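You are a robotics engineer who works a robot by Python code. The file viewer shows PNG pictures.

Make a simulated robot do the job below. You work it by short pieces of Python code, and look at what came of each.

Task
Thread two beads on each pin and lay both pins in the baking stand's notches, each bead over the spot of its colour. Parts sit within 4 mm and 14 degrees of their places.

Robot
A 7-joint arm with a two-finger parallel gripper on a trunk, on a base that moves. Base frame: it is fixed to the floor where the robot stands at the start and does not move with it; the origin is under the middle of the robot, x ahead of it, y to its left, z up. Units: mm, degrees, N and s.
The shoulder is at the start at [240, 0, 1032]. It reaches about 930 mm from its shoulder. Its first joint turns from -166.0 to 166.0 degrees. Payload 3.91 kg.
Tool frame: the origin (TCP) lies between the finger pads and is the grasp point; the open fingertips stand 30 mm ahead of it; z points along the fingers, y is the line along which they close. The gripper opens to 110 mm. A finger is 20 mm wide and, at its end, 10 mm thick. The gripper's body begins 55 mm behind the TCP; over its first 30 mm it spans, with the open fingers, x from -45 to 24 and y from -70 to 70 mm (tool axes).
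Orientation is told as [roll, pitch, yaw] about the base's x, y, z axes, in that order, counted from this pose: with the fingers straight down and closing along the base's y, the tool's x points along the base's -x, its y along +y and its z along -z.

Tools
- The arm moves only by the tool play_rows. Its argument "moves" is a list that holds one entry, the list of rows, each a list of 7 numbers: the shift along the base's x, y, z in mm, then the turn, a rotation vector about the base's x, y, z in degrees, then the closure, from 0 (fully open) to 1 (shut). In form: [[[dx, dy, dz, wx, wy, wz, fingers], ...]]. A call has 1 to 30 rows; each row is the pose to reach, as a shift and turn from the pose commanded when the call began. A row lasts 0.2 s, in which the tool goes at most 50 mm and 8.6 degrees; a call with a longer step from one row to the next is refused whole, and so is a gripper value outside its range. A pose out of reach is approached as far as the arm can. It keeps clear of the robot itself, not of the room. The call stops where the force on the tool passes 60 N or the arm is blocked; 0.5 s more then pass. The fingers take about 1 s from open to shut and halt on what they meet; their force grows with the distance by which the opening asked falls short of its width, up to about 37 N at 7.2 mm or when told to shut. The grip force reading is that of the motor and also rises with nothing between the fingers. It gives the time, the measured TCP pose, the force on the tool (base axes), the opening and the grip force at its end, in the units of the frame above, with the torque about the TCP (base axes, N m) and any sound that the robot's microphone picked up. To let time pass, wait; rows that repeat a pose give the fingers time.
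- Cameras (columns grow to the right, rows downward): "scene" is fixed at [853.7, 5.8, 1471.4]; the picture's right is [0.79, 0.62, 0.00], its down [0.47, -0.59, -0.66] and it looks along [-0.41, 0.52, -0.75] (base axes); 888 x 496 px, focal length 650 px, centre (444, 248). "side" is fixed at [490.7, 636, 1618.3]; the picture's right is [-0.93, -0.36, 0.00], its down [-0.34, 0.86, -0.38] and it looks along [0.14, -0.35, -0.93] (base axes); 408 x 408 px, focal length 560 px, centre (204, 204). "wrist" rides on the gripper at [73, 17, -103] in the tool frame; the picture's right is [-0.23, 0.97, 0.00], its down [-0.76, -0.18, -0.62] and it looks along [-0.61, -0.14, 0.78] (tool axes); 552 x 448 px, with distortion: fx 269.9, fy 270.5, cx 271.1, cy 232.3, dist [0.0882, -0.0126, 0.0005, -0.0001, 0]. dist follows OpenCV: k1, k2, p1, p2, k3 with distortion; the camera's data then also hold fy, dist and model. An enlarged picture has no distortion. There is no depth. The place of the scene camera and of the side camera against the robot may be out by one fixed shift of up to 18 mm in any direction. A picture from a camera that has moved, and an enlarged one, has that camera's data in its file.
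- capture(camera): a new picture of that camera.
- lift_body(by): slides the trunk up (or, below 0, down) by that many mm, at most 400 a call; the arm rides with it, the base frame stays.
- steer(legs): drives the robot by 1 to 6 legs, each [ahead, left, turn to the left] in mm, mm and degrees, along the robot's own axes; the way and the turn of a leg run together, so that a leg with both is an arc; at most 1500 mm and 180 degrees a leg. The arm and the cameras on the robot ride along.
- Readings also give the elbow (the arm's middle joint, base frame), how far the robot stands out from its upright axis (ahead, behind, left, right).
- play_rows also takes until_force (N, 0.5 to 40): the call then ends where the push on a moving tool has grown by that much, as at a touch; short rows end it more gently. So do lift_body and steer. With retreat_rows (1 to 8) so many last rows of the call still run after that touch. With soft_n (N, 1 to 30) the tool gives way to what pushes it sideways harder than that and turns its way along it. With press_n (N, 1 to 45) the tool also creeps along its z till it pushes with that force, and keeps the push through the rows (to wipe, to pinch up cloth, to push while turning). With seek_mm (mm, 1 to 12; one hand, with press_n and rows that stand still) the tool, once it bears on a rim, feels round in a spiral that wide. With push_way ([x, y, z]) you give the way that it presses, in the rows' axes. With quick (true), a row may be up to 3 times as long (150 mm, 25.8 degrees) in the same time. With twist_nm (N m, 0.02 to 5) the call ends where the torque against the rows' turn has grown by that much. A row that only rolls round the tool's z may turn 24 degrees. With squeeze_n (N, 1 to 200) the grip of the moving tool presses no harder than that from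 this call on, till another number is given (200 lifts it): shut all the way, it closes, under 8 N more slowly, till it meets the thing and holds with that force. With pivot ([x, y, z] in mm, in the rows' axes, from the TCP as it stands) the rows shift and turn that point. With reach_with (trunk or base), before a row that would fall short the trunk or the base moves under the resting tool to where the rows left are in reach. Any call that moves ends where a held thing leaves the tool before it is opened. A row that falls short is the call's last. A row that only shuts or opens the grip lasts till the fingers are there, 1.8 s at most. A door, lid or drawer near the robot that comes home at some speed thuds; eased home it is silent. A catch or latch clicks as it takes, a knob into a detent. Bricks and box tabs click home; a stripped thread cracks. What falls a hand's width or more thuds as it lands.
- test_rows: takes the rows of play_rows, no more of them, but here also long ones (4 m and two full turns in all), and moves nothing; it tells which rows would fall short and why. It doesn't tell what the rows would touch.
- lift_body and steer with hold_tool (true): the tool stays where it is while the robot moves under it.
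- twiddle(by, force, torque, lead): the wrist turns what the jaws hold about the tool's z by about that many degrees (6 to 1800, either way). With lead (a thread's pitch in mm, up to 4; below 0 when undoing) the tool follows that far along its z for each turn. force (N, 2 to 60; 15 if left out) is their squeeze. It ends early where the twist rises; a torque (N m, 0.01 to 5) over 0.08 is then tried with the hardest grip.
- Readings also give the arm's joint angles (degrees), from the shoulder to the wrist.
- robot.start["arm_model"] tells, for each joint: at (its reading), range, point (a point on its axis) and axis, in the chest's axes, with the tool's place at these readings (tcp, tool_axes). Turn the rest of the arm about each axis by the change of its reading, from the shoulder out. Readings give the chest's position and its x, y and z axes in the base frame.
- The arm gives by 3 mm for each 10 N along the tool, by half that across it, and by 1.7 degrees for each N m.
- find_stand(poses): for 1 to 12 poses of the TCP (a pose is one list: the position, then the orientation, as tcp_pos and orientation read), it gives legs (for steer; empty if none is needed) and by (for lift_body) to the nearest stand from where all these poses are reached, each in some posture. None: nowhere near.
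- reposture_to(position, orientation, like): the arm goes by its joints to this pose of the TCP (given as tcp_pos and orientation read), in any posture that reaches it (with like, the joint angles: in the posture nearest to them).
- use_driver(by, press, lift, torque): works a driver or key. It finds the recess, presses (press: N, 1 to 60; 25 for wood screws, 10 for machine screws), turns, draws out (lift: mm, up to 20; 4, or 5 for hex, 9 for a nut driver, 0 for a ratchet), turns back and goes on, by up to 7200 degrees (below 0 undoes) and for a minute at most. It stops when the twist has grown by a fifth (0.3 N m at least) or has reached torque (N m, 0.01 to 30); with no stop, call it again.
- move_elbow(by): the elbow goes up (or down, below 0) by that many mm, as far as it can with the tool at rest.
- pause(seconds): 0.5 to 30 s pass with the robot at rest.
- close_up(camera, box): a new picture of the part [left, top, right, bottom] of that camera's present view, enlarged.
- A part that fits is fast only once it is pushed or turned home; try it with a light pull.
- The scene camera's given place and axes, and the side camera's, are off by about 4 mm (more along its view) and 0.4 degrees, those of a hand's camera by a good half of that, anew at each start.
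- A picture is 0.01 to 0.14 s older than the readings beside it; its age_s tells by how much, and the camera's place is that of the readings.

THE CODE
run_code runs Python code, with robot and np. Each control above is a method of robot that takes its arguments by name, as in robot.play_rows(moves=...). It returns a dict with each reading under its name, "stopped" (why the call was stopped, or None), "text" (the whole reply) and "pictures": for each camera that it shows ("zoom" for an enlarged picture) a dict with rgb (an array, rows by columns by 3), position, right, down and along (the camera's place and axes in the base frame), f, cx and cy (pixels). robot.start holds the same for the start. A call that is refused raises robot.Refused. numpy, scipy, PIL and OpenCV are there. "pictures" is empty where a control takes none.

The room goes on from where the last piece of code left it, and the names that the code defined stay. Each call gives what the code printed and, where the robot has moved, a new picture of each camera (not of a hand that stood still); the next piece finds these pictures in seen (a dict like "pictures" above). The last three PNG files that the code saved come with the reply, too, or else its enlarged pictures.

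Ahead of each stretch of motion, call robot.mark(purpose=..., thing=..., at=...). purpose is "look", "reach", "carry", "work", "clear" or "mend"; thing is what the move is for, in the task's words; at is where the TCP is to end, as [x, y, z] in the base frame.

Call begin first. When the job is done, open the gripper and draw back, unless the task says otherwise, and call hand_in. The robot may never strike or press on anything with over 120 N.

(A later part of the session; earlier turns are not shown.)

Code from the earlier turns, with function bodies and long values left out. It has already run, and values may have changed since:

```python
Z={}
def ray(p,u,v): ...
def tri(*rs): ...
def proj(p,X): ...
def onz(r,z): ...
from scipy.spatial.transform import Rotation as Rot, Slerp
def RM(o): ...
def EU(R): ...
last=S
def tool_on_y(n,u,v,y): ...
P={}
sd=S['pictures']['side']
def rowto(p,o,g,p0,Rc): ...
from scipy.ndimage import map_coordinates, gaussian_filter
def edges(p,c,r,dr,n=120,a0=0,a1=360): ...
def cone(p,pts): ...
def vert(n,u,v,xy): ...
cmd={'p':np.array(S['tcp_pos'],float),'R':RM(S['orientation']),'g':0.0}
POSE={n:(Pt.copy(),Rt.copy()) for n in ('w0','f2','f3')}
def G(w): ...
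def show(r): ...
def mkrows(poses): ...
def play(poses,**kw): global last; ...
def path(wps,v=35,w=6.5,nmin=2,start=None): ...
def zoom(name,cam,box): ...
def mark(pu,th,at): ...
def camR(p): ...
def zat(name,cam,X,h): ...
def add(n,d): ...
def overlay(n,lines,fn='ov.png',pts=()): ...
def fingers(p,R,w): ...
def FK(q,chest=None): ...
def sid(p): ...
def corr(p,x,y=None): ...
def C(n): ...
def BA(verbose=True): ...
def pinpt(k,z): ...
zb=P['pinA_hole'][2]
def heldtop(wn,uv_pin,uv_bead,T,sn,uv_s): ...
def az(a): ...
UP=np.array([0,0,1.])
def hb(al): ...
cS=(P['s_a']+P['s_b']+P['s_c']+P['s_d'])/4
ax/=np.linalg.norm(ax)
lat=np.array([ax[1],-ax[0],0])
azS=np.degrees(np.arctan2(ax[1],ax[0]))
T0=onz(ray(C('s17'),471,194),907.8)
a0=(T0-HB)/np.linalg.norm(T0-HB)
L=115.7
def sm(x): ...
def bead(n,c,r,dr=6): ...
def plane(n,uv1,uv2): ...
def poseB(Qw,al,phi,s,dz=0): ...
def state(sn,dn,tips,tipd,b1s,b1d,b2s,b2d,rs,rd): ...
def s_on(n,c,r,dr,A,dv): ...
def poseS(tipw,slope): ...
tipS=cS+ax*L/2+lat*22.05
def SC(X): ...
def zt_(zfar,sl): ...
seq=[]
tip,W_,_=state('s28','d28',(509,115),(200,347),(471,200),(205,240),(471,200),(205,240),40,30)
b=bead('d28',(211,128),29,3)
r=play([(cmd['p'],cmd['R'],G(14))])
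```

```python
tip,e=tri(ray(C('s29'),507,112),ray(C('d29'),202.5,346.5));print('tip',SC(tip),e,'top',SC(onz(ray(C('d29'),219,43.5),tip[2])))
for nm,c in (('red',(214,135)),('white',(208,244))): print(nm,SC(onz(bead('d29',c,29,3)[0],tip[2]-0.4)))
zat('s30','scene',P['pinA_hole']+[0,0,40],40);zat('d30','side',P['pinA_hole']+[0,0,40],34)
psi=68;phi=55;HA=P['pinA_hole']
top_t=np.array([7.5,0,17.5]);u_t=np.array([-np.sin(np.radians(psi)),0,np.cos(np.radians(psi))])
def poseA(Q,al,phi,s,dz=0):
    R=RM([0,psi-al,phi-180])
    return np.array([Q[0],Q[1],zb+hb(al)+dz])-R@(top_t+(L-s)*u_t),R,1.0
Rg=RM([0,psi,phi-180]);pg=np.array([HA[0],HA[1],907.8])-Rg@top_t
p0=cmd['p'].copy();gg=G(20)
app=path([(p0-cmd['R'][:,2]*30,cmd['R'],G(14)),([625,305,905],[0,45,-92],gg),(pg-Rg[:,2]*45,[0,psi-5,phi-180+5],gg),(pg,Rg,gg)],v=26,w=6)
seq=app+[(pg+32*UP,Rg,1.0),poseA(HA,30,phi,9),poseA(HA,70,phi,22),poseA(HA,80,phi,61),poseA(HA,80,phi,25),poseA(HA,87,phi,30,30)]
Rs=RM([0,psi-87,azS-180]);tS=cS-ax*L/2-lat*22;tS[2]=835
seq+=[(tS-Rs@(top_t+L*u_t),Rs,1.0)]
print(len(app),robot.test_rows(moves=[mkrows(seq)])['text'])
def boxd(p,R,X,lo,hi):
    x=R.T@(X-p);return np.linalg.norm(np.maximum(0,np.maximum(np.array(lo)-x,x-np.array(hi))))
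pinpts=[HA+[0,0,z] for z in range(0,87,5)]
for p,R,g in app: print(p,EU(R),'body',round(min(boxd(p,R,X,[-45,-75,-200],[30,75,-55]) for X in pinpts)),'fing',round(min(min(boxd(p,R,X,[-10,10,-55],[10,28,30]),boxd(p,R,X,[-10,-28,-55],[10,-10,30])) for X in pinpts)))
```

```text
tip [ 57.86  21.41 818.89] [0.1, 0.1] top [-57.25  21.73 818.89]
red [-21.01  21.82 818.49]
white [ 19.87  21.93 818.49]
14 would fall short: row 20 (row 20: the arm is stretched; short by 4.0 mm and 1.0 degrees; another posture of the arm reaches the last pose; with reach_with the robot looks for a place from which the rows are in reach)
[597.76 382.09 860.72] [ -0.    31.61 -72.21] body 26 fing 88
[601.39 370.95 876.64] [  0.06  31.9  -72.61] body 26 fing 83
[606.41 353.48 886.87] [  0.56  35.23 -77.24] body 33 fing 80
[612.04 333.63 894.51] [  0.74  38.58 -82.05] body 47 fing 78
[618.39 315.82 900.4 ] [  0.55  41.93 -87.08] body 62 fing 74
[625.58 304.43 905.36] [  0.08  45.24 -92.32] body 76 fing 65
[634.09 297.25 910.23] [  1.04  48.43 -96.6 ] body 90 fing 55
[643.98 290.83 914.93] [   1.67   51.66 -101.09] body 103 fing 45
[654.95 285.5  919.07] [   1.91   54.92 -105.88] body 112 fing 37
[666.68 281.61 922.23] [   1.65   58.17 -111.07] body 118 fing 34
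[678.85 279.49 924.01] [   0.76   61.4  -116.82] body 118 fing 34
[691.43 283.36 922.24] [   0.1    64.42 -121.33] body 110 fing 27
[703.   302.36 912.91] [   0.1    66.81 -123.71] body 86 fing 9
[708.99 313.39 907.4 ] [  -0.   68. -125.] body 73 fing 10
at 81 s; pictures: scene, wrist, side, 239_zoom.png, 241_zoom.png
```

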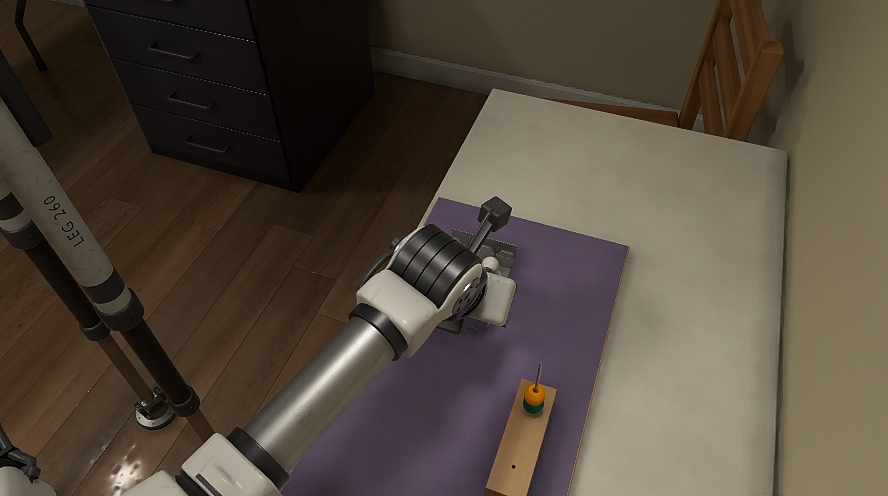

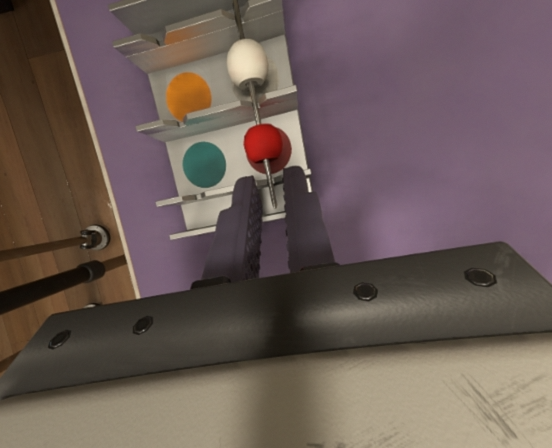

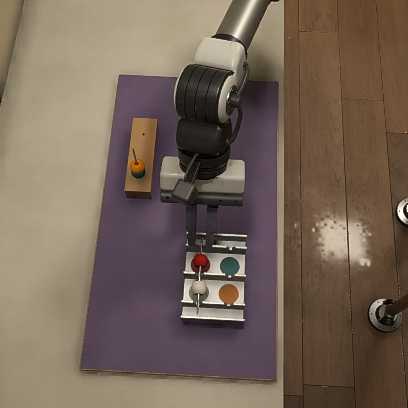

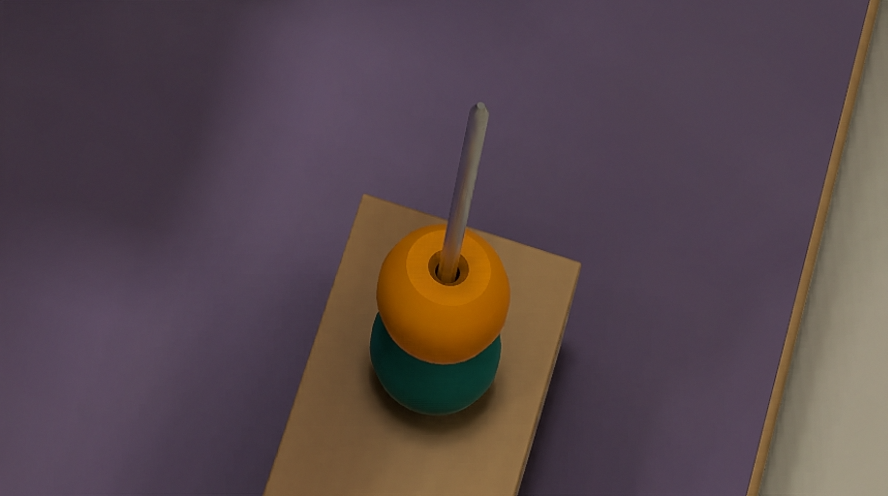

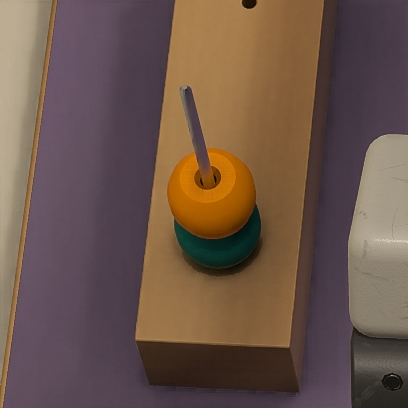

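```python
TA,e=tri(ray(C('s30'),480.5,105),ray(C('d30'),184.5,87.5));print(TA,e)
L=115.4
for psi,phi0,phi1 in ((75,55,70),(75,55,75),(72,60,75)):
    u_t=np.array([-np.sin(np.radians(psi)),0,np.cos(np.radians(psi))]);top_t=np.array([6.5,0,19.0])
    Rg=RM([0,psi,phi0-180]);pg=np.array([HA[0],HA[1],907.8])-Rg@top_t
    app=path([(p0-cmd['R'][:,2]*30,cmd['R'],G(14)),([625,305,900],[0,48,-92],gg),(pg-Rg[:,2]*45,[0,psi-5,phi0-180+5],gg),(pg,Rg,gg)],v=26,w=6)
    more=[(pg+32*UP,Rg,1.0),poseA(HA,30,(phi0+phi1)/2,9),poseA(HA,70,phi1,22),poseA(HA,80,phi1,61),poseA(HA,80,phi1,25),poseA(HA,84,phi1,40,30)]
    for sl,z in ((3,835),(8,817)):
        Rs=RM([0,psi-90+sl,azS-180]);tS[2]=z;more.append((tS-Rs@(top_t+L*u_t),Rs,1.0))
    print(psi,phi0,phi1,robot.test_rows(moves=[mkrows(app+more)])['text'],[round(np.linalg.norm(p-R[:,2]*205-[240,0,1032])) for p,R,g in more])
```

```text
[719.09 330.42 907.97] [0.1, 0.1]
75 55 70 every row is in reach [388, 490, 636, 638, 669, 672, 586, 572]
75 55 75 every row is in reach [388, 493, 633, 635, 664, 667, 586, 572]
72 60 75 every row is in reach [400, 503, 642, 644, 674, 676, 594, 580]
at 81 s; pictures: scene, wrist, side
```

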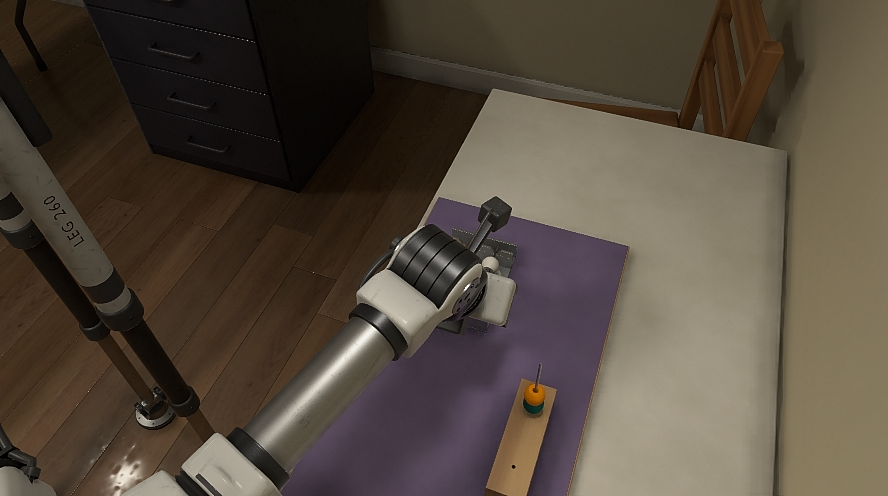

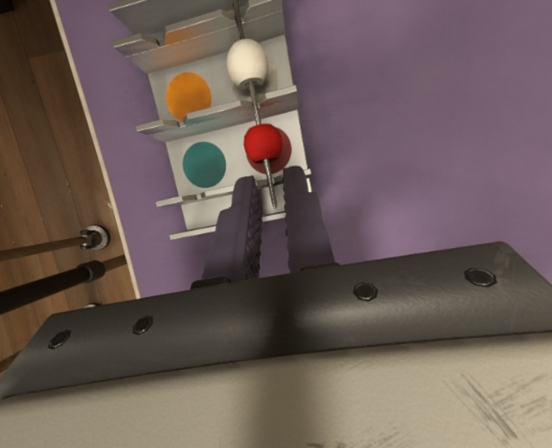

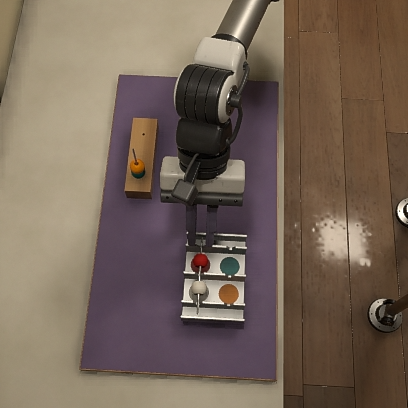

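```python
psi,phi0,phi1=75,55,70
u_t=np.array([-np.sin(np.radians(psi)),0,np.cos(np.radians(psi))]);top_t=np.array([7,0,19.0])
Rg=RM([0,psi,phi0-180]);Tm=(TA+HA)/2;pg=np.array([Tm[0],Tm[1],907.9-1.5])-Rg@top_t
p0=cmd['p'].copy()
app=path([(p0-cmd['R'][:,2]*30,cmd['R'],G(14)),([625,305,900],[0,48,-92],gg),(pg-Rg[:,2]*45,[0,psi-4,phi0-180+4],gg),(pg,Rg,gg)],v=22,w=5.5)
mark('reach','pin with the teal and orange beads',pg)
r=play(app)
zoom('w31','wrist',[215,140,335,290])
zat('s31','scene',HA+[0,0,65],42);zat('d31','side',HA+[0,0,65],34)
for n in ('w31','s31','d31'): overlay(n,fingers(*POSE[n],last['gripper_width']),n+'.png')
```

```text
t 84.6 stop None tcp [707.8, 314.2, 905.1] [0.5, 75.3, -124.7] F [-0.6, 0.0, 0.0] T [-0.03, -0.02, 0.05] w 20.5 0.0 
  q [40.8, 52.9, -83.0, 125.6, -147.9, 45.2, 26.9] elbow [482.9, -163.6, 818.2]
at 85 s; pictures: scene, wrist, side, w31.png, s31.png, d31.png
```

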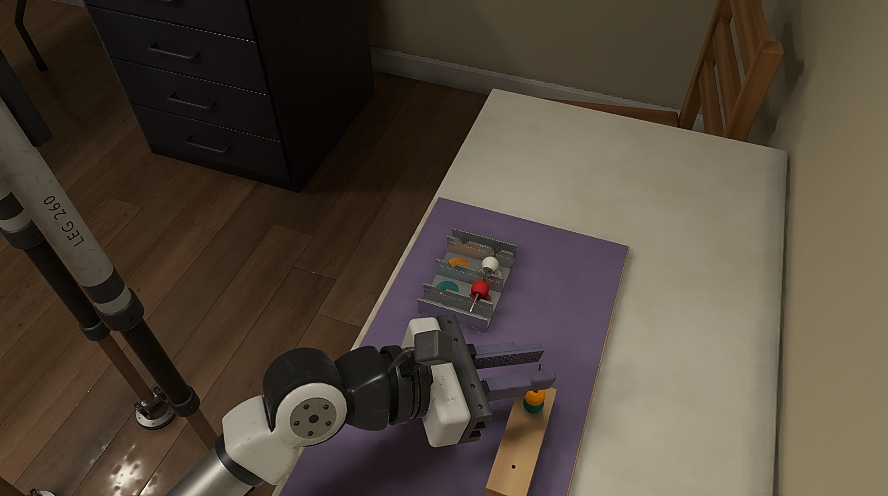

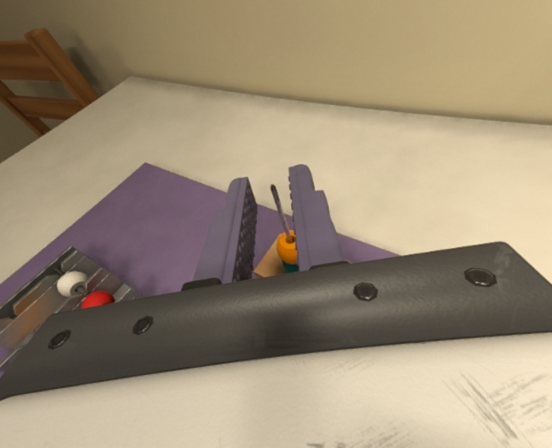

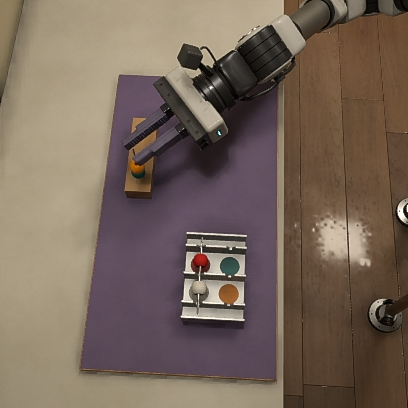

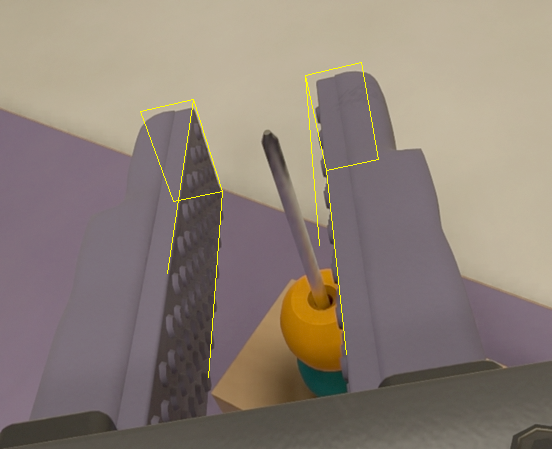

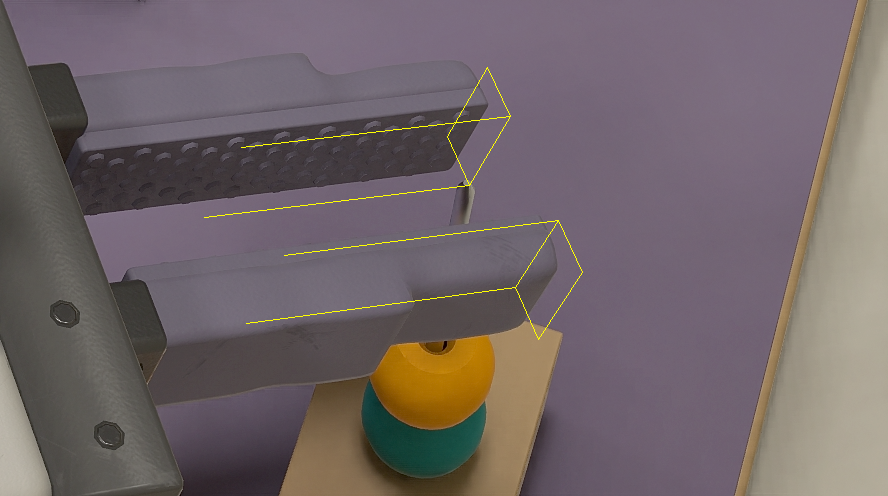

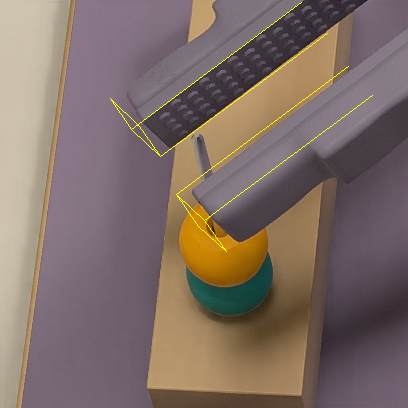

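```python
def err(q,p,R):
    a,b,_=FK(q,[140.7,0,1032.5]);return np.r_[(p-a)/1000,Rot.from_matrix(R@b.T).as_rotvec()]
def track(q,poses):
    q=np.array(q,float);out=[]
    for p,R,g in poses:
        for it in range(12):
            e=err(q,p,R);J=np.stack([(e-err(q+np.eye(7)[i]*0.01,p,R))/0.01 for i in range(7)],1)
            q=q+np.linalg.pinv(J)@e*(0.4 if it<8 else 1)
        out.append(q.copy())
    return out
print(track([17.5, 83.9, -86.7, 107.6, -84.5, 64.7, -20.1],app)[-1])
sd['cam']='side';Z['sd0']=sd
E1,E2=onz(ray(C('sd0'),284,5),787),onz(ray(C('sd0'),283,400),787);en=np.cross((E2-E1)/np.linalg.norm(E2-E1),UP);print(E1,E2,en)
def tabd(X): return np.hypot(max(0,-(X-E1)@en),max(0,X[2]-792))
plan=[(pg+32*UP,Rg,1.0)]+[poseA(HA,al,phi0+(phi1-phi0)*sm(al/70),min(22,8/np.cos(np.radians(al)))) for al in range(10,71,10)]+[poseA(HA,80,phi1,61),poseA(HA,80,phi1,30)]
for q in track(last['joint angles'],plan):
    pts=FK(q,[140.7,0,1032.5])[2];print(q.round(),pts[3].round(),[round(tabd(pts[3]+(pts[5]-pts[3])*t)) for t in (0,.25,.5,.75,1)])
p,R=POSE['w31']
print('top',R.T@(TA-p))
for n,uv,y in (('s31',(487,105),-11.3),('s31',(450,169),-11.3),('d31',(128,104),11.3),('d31',(166,149),11.3)):
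    o,d=ray(C(n),*uv);o=R.T@(o-p);d=R.T@d;print(n,o+d*(y-o[1])/d[1],d/d[1])
```

```text
[  41.07   53.33  -83.43  125.62 -147.73   44.91   27.32]
[ 619.16 -100.05  787.  ] [405.26 560.89 787.  ] [ 0.95  0.31 -0.  ]
[  39.   56.  -79.  127. -145.   48.   29.] [ 498. -163.  837.] [142, 121, 128, 160, 198]
[  33.   65.  -76.  122. -135.   56.   29.] [ 536. -150.  887.] [134, 139, 165, 199, 234]
[  28.   72.  -74.  115. -124.   61.   26.] [ 563. -130.  931.] [152, 171, 202, 233, 264]
[  22.   78.  -74.  107. -113.   67.   21.] [ 582. -101.  966.] [178, 202, 230, 258, 287]
[  16.   82.  -74.   98. -105.   73.   16.] [594. -65. 993.] [201, 226, 251, 276, 301]
[   9.   85.  -75.   88. -100.   80.   10.] [ 601.  -25. 1013.] [221, 243, 264, 286, 307]
[  3.  88. -78.  78. -96.  87.   6.] [ 602.   17. 1028.] [236, 253, 271, 288, 306]
[ -4.  90. -81.  69. -94.  94.   2.] [ 598.   58. 1037.] [245, 257, 270, 283, 296]
[ -4.  90. -84.  68. -92. 100.   2.] [ 597.   61. 1034.] [242, 250, 258, 266, 274]
[-10.  91. -84.  58. -93. 100.  -2.] [ 589.   99. 1040.] [248, 256, 264, 272, 280]
top [ 7.79 -0.11 18.39]
s31 [ 12.8  -11.3   24.92] [ 1.6   1.   -1.06]
s31 [ -5.86 -11.3   25.12] [ 1.66  1.   -1.06]
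d31 [18.98 11.3  26.45] [-1.85  1.    0.18]
d31 [-10.35  11.3   27.9 ] [-1.92  1.    0.18]
at 85 s; pictures: none, as the robot has not moved
```

```python
pg2=cmd['p']+Rg@np.array([0,0.3,1.2])
mark('reach','pin with the teal and orange beads',pg2)
r=play([(pg2,Rg,G(14)),(pg2,Rg,1.0)])
zoom('w32','wrist',[215,140,335,290])
zat('s32','scene',HA+[0,0,65],42);zat('d32','side',HA+[0,0,65],34);
```

```text
t 85.3 stop None tcp [709.1, 313.6, 905.3] [0.6, 75.1, -124.5] F [0.2, -1.1, 0.2] T [-0.05, -0.07, -0.01] w 1.6 36.6 
  q [40.8, 52.8, -83.1, 125.4, -147.8, 44.9, 26.7] elbow [482.9, -163.6, 818.2]
at 85 s; pictures: scene, wrist, side, 256_zoom.png, 258_zoom.png, 260_zoom.png
```

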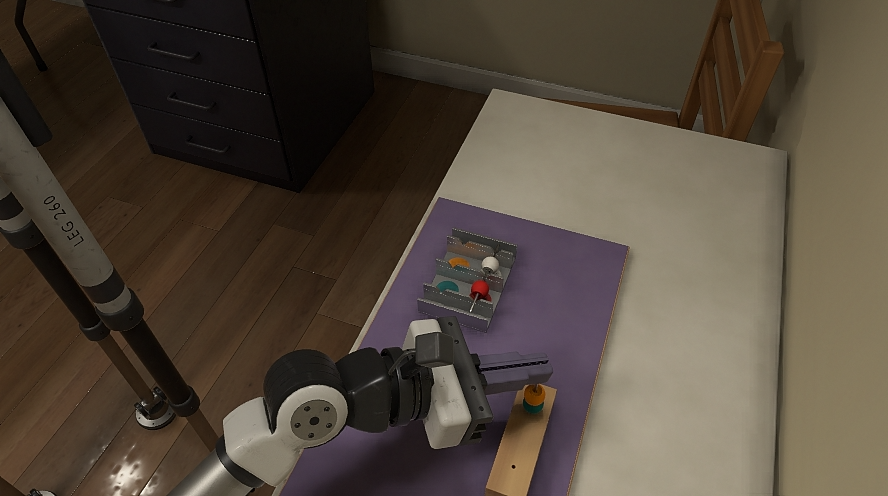

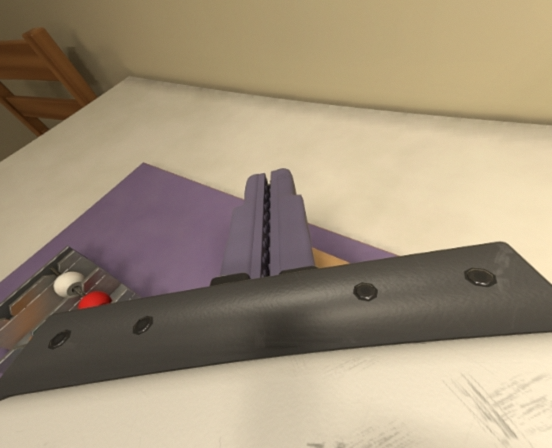

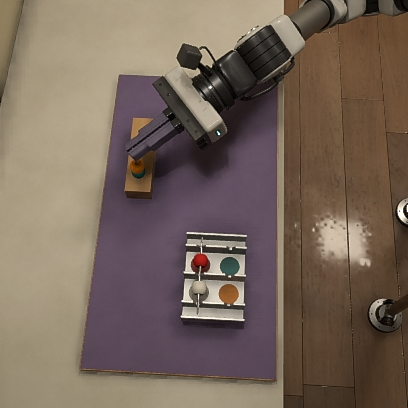

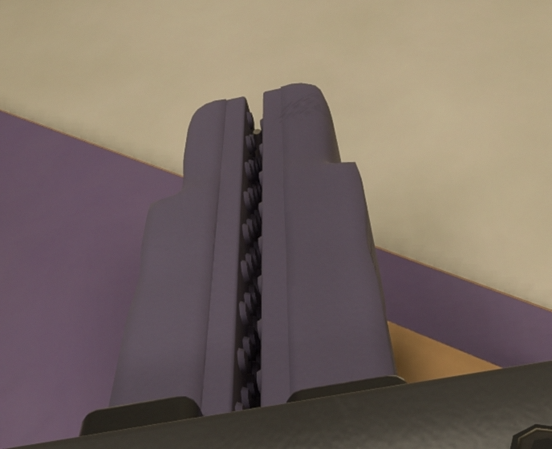

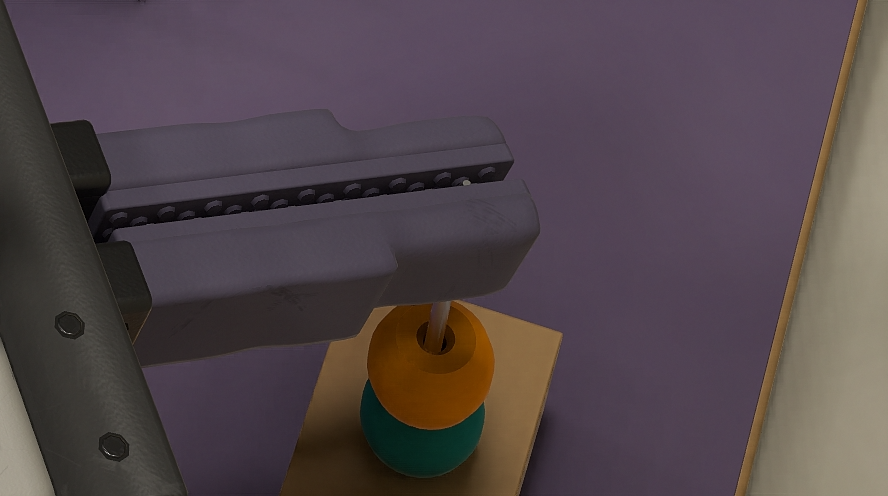

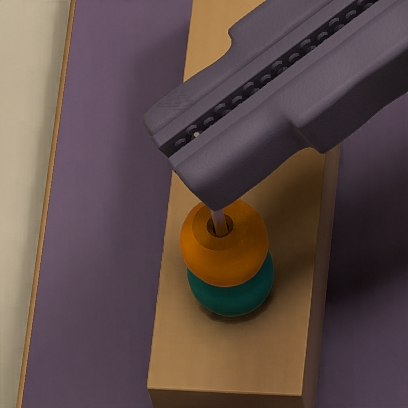

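```python
dat={'w19':[736.2,261.3,822.2],'w20':[718.89,273.46,826.81],'w21':[683.06,297.5,823.12],'w23':[699.36,287.17,825.95],'w24':[709.61,280.39,828.32],'w25':[713.32,277.47,828.45],'w26':[717.4,274.42,826.68],'w27':[556.25,496.27,838.96],'w28':[556.96,499.17,817.87],'w17':list(T0-a0*115.4)}
A_=[];b_=[]
for n,X in dat.items():
    p,R=POSE[n];A_.append(np.hstack([R,np.eye(3)]));b_.append(np.array(X)-p)
A_.append(np.hstack([np.zeros((3,3)),np.eye(3)*0.4]));b_.append(np.zeros(3))
sol=np.linalg.lstsq(np.vstack(A_),np.hstack(b_),rcond=None)[0];dl=sol[3:];print(sol,(np.vstack(A_)@sol-np.hstack(b_)).std())
T1,e=tri(ray(C('s32'),466.5,183.5),ray(C('d32'),196.5,134));a1=(T1-HA)/np.linalg.norm(T1-HA);print(T1,e,a1)
pm,Rm=POSE['w32'];pm=(pm+FK(last['joint angles'])[0]*0+POSE['w31'][0]+Rg@[0,0.2,0.8])/2
top_t=Rm.T@(T1-dl-pm);u_t=Rm.T@-a1;psi=np.degrees(np.arctan2(-u_t[0],u_t[2]));print(top_t,u_t,psi,cmd['p'],pm)
def poseA(Q,al,phi,s,dz=0):
    R=RM([0,psi-al,phi-180])
    return np.array([Q[0],Q[1],zb+hb(al)+dz])-dl-R@(top_t+(L-s)*u_t),R,1.0
p0=cmd['p'].copy()
tipc=p0+dl+Rg@(top_t+L*u_t);lift=zb+3-tipc[2];print('tipc',tipc,'lift',lift)
assert 31<lift<35.5
seq=[(p0+a1*d*lift,Rg,1.0) for d in (0.12,0.35,0.6,0.82,0.96)]
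Q0=p0+a1*lift+dl+Rg@(top_t+(L-6)*u_t);QA=HA+6*az(288)+2.5*az(198)
al0=psi-75
for x in [0,0.02,0.055,0.1,0.155,0.21,0.27,0.33,0.39,0.45,0.51,0.57,0.63,0.69,0.75,0.81,0.865,0.915,0.955,0.985,1]:
    al=al0+(70-al0)*x;aa=max(al,0)
    s=(hb(aa)-3-0.9*np.sin(np.radians(aa)))/np.cos(np.radians(aa))
    seq.append(poseA(Q0+(QA-Q0)*sm(x*1.6),al,phi0+(phi1-phi0)*sm(x),s))
print(np.array(mkrows(seq))[[4,5,6,7,-1]],robot.test_rows(moves=[mkrows(seq)])['text'])
```

```text
[83.21 -1.43 92.61 -1.46 -0.32  2.5 ] 0.6143258752700914
[719.17 330.13 908.17] [0.1, 0.1] [-0.01  0.01  1.  ]
[ 5.74  0.35 19.34] [-0.97  0.01  0.25] 75.45028657110353 [708.84 313.96 904.25] [708.75 314.16 905.1 ]
tipc [719.86 328.41 791.89] lift 33.2720677063387
[[ -0.27   0.43  31.94   0.     0.     0.     1.  ]
 [ -0.28   0.45  33.28   0.     0.     0.     1.  ]
 [  1.24   2.59  33.74  -1.14   0.8    0.02   1.  ]
 [  3.91   6.24  34.37  -3.14   2.19   0.13   1.  ]
 [ 38.29  85.44 -22.56 -61.85  32.2   13.11   1.  ]] every row is in reach
at 85 s; pictures: scene, wrist, side
```

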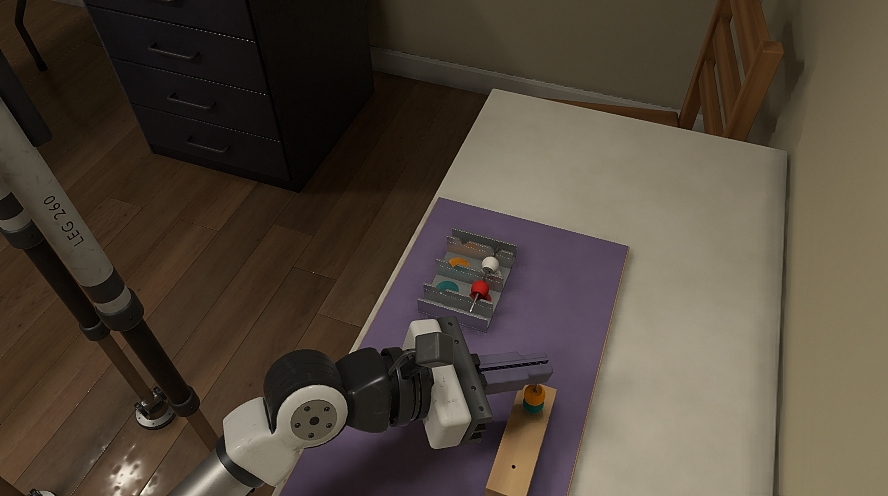

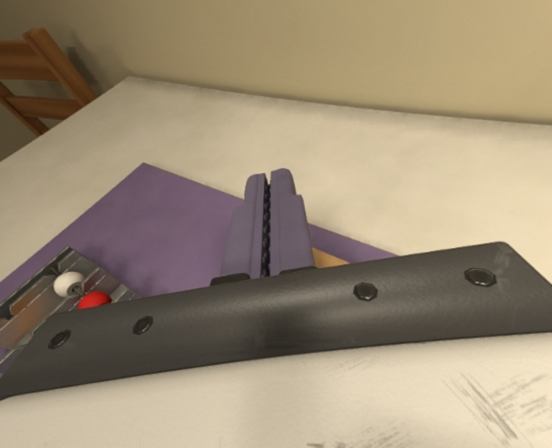

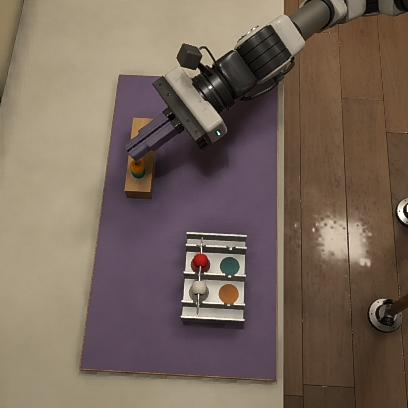

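```python
mark('work','pin with the teal and orange beads',seq[-1][0])
r=play(seq)
zat('s33','scene',QA+[0,5,20],44);zat('d33','side',QA+[0,5,20],36);
```

```text
t 91.2 stop None tcp [746.3, 401.7, 883.2] [-0.1, 5.5, -110.0] F [-0.3, -0.1, 0.2] T [-0.03, 0.01, -0.01] w 1.5 37.0 
  q [-2.9, 90.0, -81.3, 69.3, -93.2, 92.7, 2.1] elbow [598.7, 52.4, 1036.2]
at 91 s; pictures: scene, wrist, side, 266_zoom.png, 268_zoom.png
```

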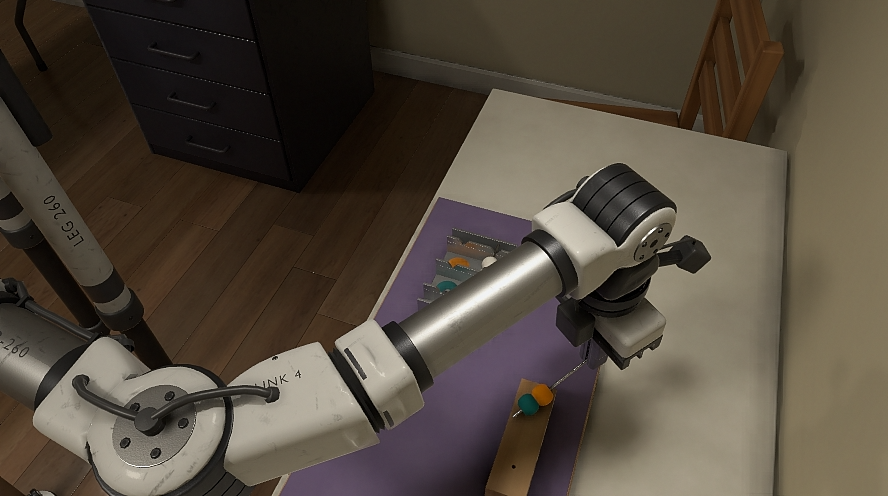

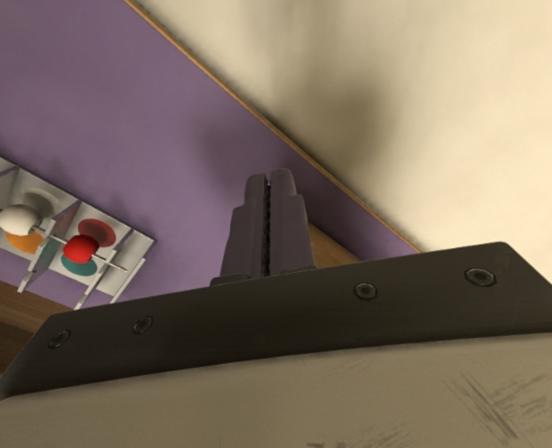

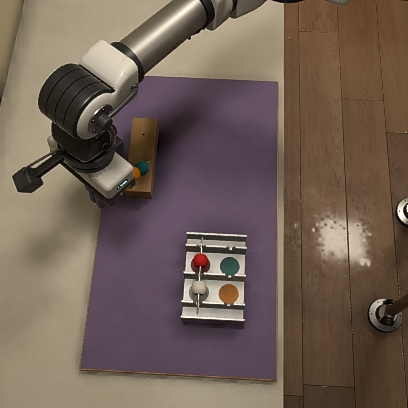

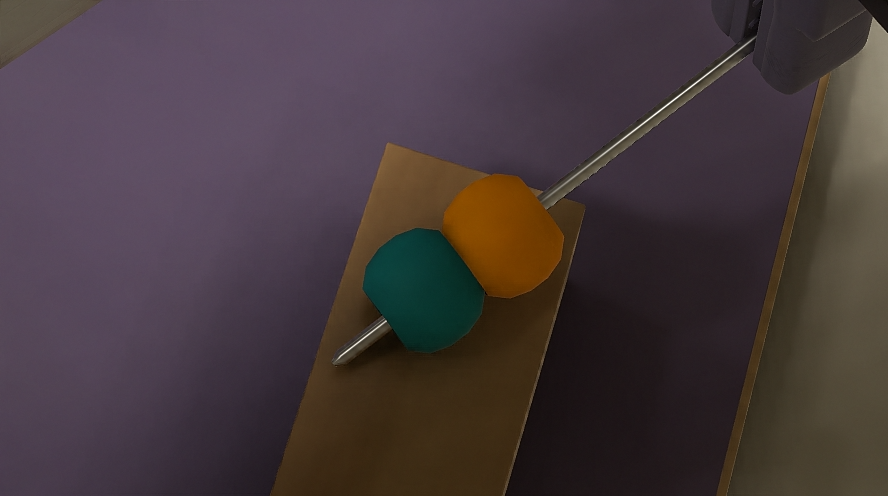

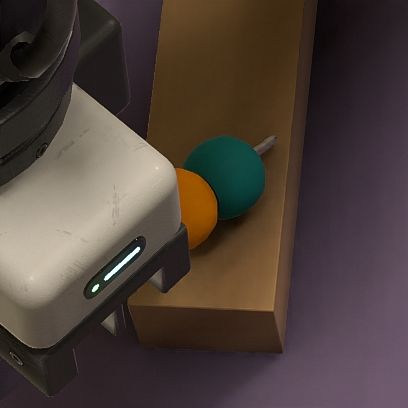

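```python
tip_t=top_t+L*u_t
tip,W_,_=state('s33','d33',(334,363.5),(275.5,138),(424,290),(224,177),(424,290),(224,177),61,41)
print('pred',cmd['p']+dl+cmd['R']@tip_t,'QA',QA)
o,nn=plane('s33',(360,343.5),(735,57));dvp=-cmd['R']@u_t;print('off-plane deg',np.degrees(np.arcsin(dvp@nn)),nn,dvp)
print('orange s',s_on('s33',(504,236),61,6,tip,dvp),'teal s',s_on('s33',(424,290),61,6,tip,dvp))
overlay('s33',[[tip,tip+dvp*L]],'ov.png',[W_])
```

```text
tip [711.09 304.35 825.85] [0.0, 0.0]
bead [717.36 323.37 833.23] [0.1, 0.1] [array([422.06, 290.68]), array([223.72, 176.82])] s 21.3 slope 20.2 az 71.8 edge 15.6
bead [717.36 323.37 833.23] [0.1, 0.1] [array([422.06, 290.68]), array([223.72, 176.82])] s 21.3 slope 20.2 az 71.8 edge 15.6
cmd tip [714.26 304.01 823.52] cmd-read [ 0.83 -2.3  -1.51]
pred [712.8  303.69 826.01] QA [719.38 322.5  822.17]
off-plane deg -0.9292498010555882 [ 0.93 -0.22 -0.31] [0.31 0.89 0.34]
orange s 39.5 teal s 21.3
at 91 s; pictures: ov.png
```

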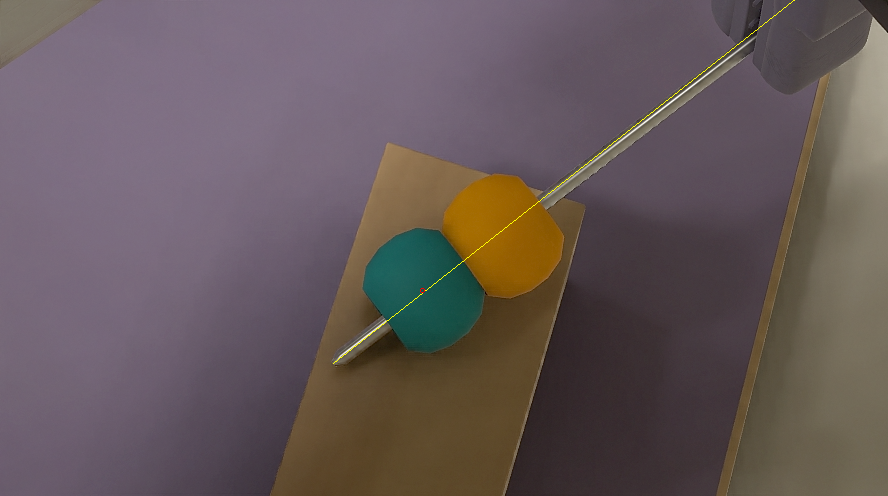

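```python
def DV(a,g): return az(a)*np.cos(np.radians(g))+UP*np.sin(np.radians(g))
dv=DV(69.8,20.0)
tip_t=cmd['R'].T@(tip-dl-cmd['p']);u_t=cmd['R'].T@-dv;QW=tip+dv*21.3;print(QW,u_t)
def poseA2(Qw,g,s,dz=0):
    R=RM([0,psi-90+g,phi1-180]);return Qw+dz*UP-dl-R@(tip_t-s*u_t),R,1.0
seq=[poseA2(QW,g,s) for g,s in ((18.5,22.5),(16.5,25),(15,29),(14,33.5),(13.4,38),(12.8,42.5),(12.2,47),(11.6,51.5),(11,55.5),(10.5,59),(10.1,61.5),(10,62.8))]
mark('work','pin with the teal and orange beads',seq[-1][0])
r=play(seq,until_force=7)
zat('s34','scene',QA+[-5,-10,15],44);zat('d34','side',QA+[-5,-20,15],36);
```

```text
[718.01 323.14 833.14] [-0.97 -0.    0.25]
t 94.0 stop None tcp [737.3, 369.2, 860.3] [0.2, -4.6, -109.9] F [-0.9, -0.1, 0.5] T [-0.04, 0.0, 0.02] w 1.5 37.3 
  q [-3.0, 90.0, -85.0, 69.3, -91.8, 99.4, 2.2] elbow [599.1, 52.9, 1036.9]
at 94 s; pictures: scene, wrist, side, 272_zoom.png, 274_zoom.png
```

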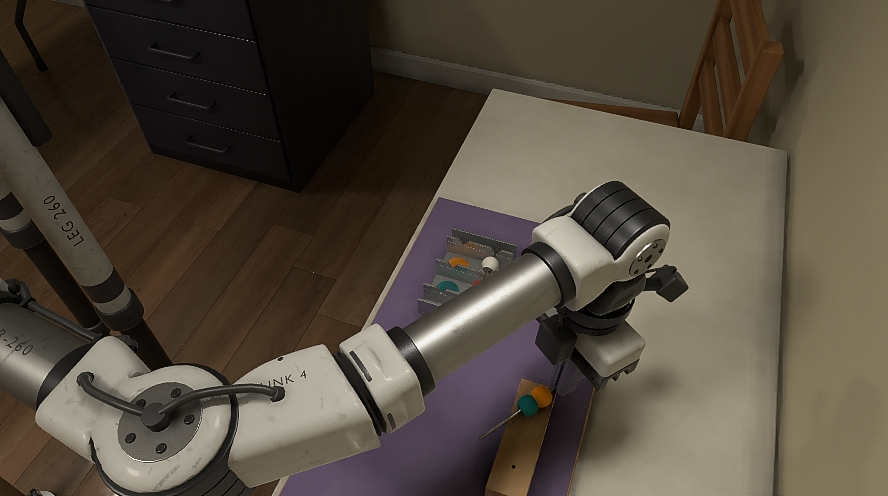

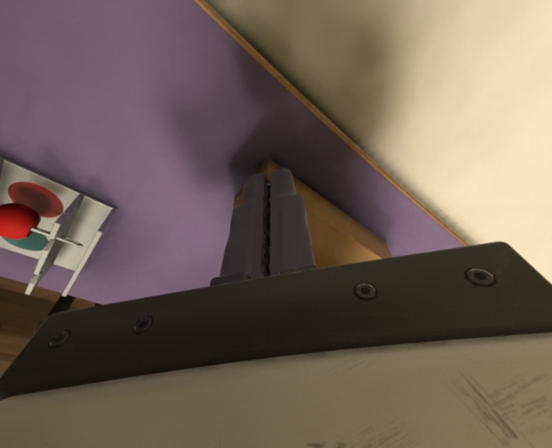

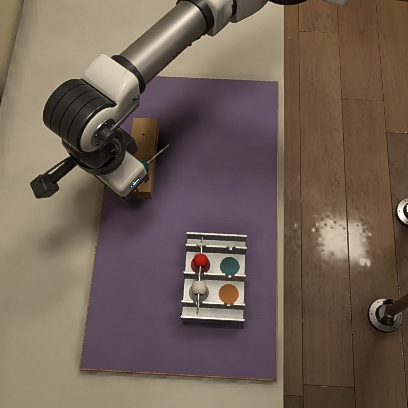

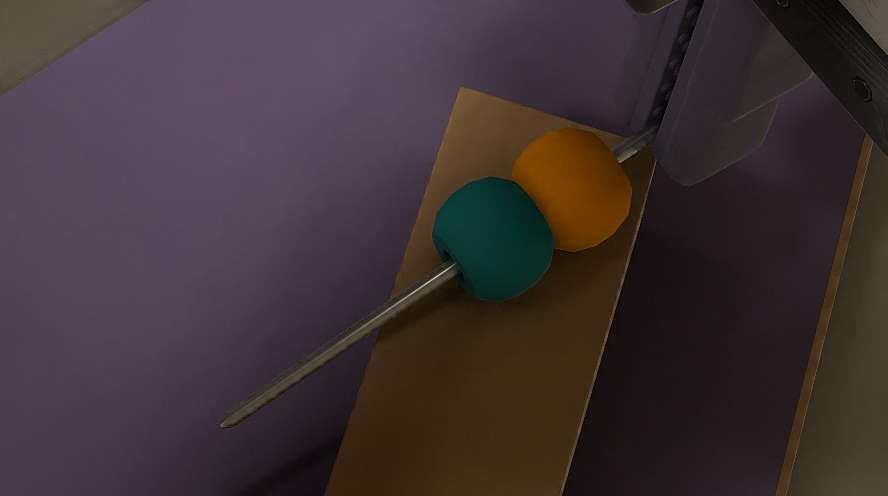

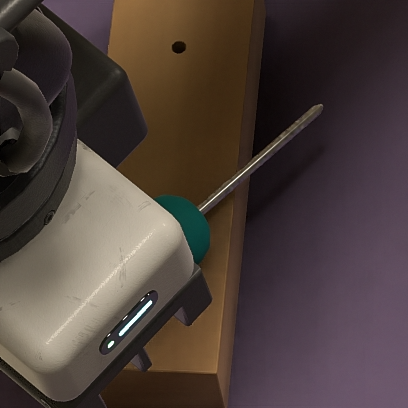

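```python
def ridge(n,a,b,w):
    im=gaussian_filter(Z[n]['rgb'].astype(float),(0.7,0.7,0));a=np.array(a,float);b=np.array(b,float);t=(b-a)/np.linalg.norm(b-a);nn=np.array([-t[1],t[0]]);o=np.arange(-w,w,0.2);out=[]
    for f0,f1 in ((0,.25),(.75,1)):
        pts=a+np.linspace(f0,f1,30)[:,None]*(b-a)
        pr=np.stack([np.mean([map_coordinates(im[...,i],[q[1]+o*nn[1],q[0]+o*nn[0]],order=1) for q in pts],0) for i in range(3)],1)
        g=np.linalg.norm(np.gradient(pr,axis=0),axis=1);idx=np.where(g>0.22*g.max())[0]
        out.append(pts.mean(0)+nn*(o[idx[0]]+o[idx[-1]])/2)
    return out
tip,e=tri(ray(C('s34'),220,426),ray(C('d34'),323,105.5));print(tip,e,'pred',cmd['p']+dl+cmd['R']@tip_t)
_,n1=plane('s34',(220,426),(635,144));_,n2=plane('d34',(323,105.5),(202,210));d=np.cross(n1,n2);d*=np.sign(d[1])/np.linalg.norm(d)
print('az',np.degrees(np.arctan2(d[1],d[0])),'slope',np.degrees(np.arcsin(d[2])))
dv=-cmd['R']@u_t
for nm,c in (('teal',(492,239)),('orange',(571,190))):
    s_=s_on('s34',c,61,6,tip,d);print(nm,s_,tip+d*s_,onz(bead('s34',c,61,6)[0],833.2))
print(QW)
```

```text
[696.7  265.16 822.4 ] [0.2, 0.2] pred [696.66 265.09 822.23]
az 70.21247481969105 slope 9.20252432003113
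teal 62.0 [717.42 322.75 832.32] [717.49 322.34 833.2 ]
orange 79.4 [723.23 338.91 835.1 ] [723.11 339.74 833.2 ]
[718.01 323.14 833.14]
at 94 s; pictures: none, as the robot has not moved
```

```python
p0=cmd['p'].copy();dv=DV(70,9.6)
seq=[(p0+dv*25.5*x-UP*0.55*x,cmd['R'],1.0) for x in (0.05,0.15,0.28,0.42,0.56,0.7,0.83,0.94,1.0)]
mark('work','pin with the teal and orange beads',seq[-1][0])
r=play(seq)
zat('s35','scene',QA+[0,5,15],44);zat('d35','side',QA+[-5,-20,15],36);
```

```text
t 96.3 stop None tcp [745.3, 392.6, 864.2] [0.2, -4.6, -110.0] F [-0.6, 0.4, 0.1] T [0.02, 0.01, 0.0] w 1.5 37.2 
  q [-7.9, 90.7, -85.2, 61.8, -91.9, 99.3, -0.4] elbow [593.9, 80.2, 1038.7]
at 96 s; pictures: scene, wrist, side, 278_zoom.png, 280_zoom.png
```

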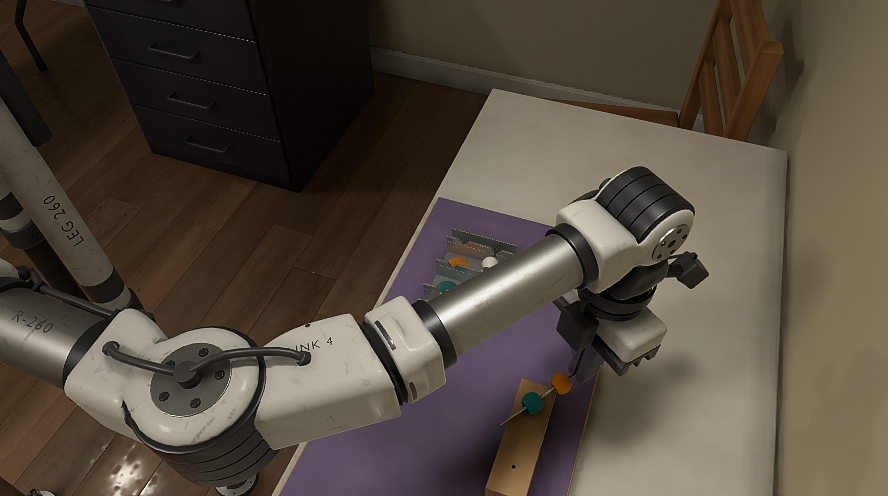

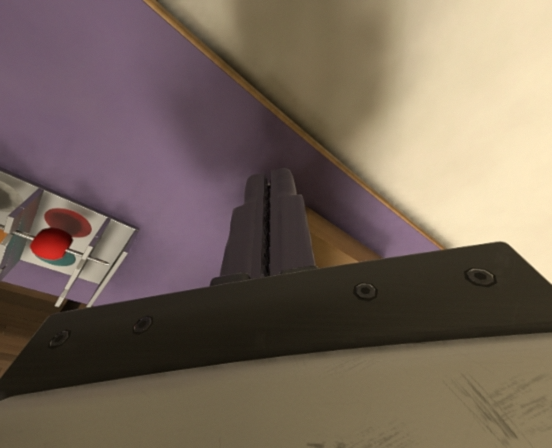

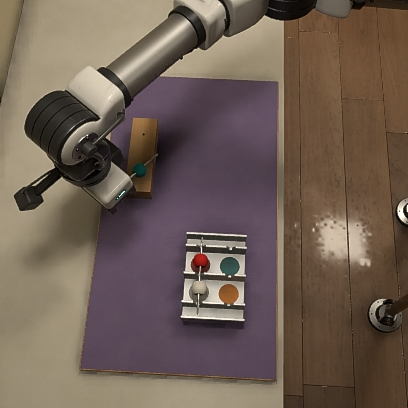

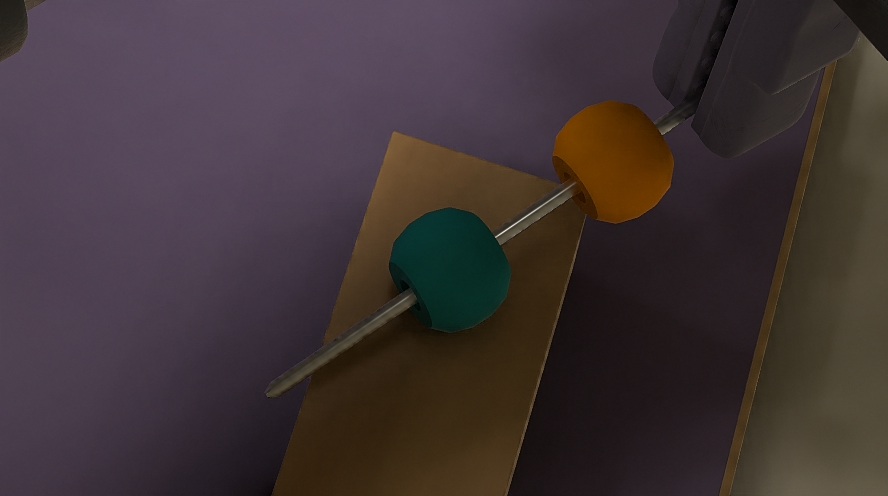

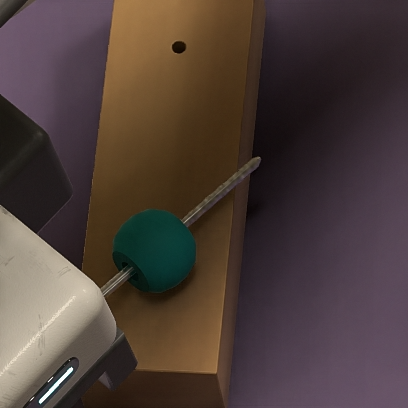

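```python
tip,W_,_=state('s35','d35',(265.5,395),(260.5,158.5),(449,270),(154,251),(449,270),(154,251),62,42)
_,n1=plane('s35',(265.5,395),(675,119));_,n2=plane('d35',(260.5,158.5),(105,291));d=np.cross(n1,n2);d*=np.sign(d[1])/np.linalg.norm(d)
print('az',np.degrees(np.arctan2(d[1],d[0])),'slope',np.degrees(np.arcsin(d[2])),'pred',cmd['p']+dl+cmd['R']@tip_t)
for nm,c in (('teal',(449,270)),('orange',(613,162))):
    s_=s_on('s35',c,61,6,tip,d);print(nm,s_,tip+d*s_)
```

```text
tip [705.32 288.56 826.38] [0.1, 0.1]
bead [719.33 327.72 832.93] [0.1, 0.1] [array([449.18, 269.49]), array([153.95, 250.73])] s 42.1 slope 9.0 az 70.3 edge 18.9
bead [719.33 327.72 832.93] [0.1, 0.1] [array([449.18, 269.49]), array([153.95, 250.73])] s 42.1 slope 9.0 az 70.3 edge 18.9
cmd tip [706.71 289.04 823.44] cmd-read [-1.06 -0.76 -0.83]
az 69.92238443386202 slope 9.384555755871414 pred [705.26 288.72 825.93]
teal 41.9 [719.51 327.39 833.21]
orange 79.7 [732.31 362.42 839.37]
at 96 s; pictures: none, as the robot has not moved
```

```python
p0=cmd['p'].copy()
seq=[(p0+dv*5.6*x-UP*0.4*min(1,2*x),cmd['R'],1.0) for x in (0.3,0.7,1.0)]
mark('work','pin with the teal and orange beads',seq[-1][0])
r=play(seq)
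zat('s36','scene',QA+[0,5,15],44);zat('d36','side',QA+[-5,-20,15],36);
```

```text
t 97.2 stop None tcp [746.5, 397.4, 864.0] [0.1, -4.7, -110.0] F [0.6, -0.1, 1.0] T [-0.08, -0.02, 0.05] w 1.5 36.9 
  q [-9.1, 90.8, -85.3, 59.9, -92.0, 99.2, -1.1] elbow [587.1, 92.9, 1041.3]
at 97 s; pictures: scene, wrist, side, 284_zoom.png, 286_zoom.png
```

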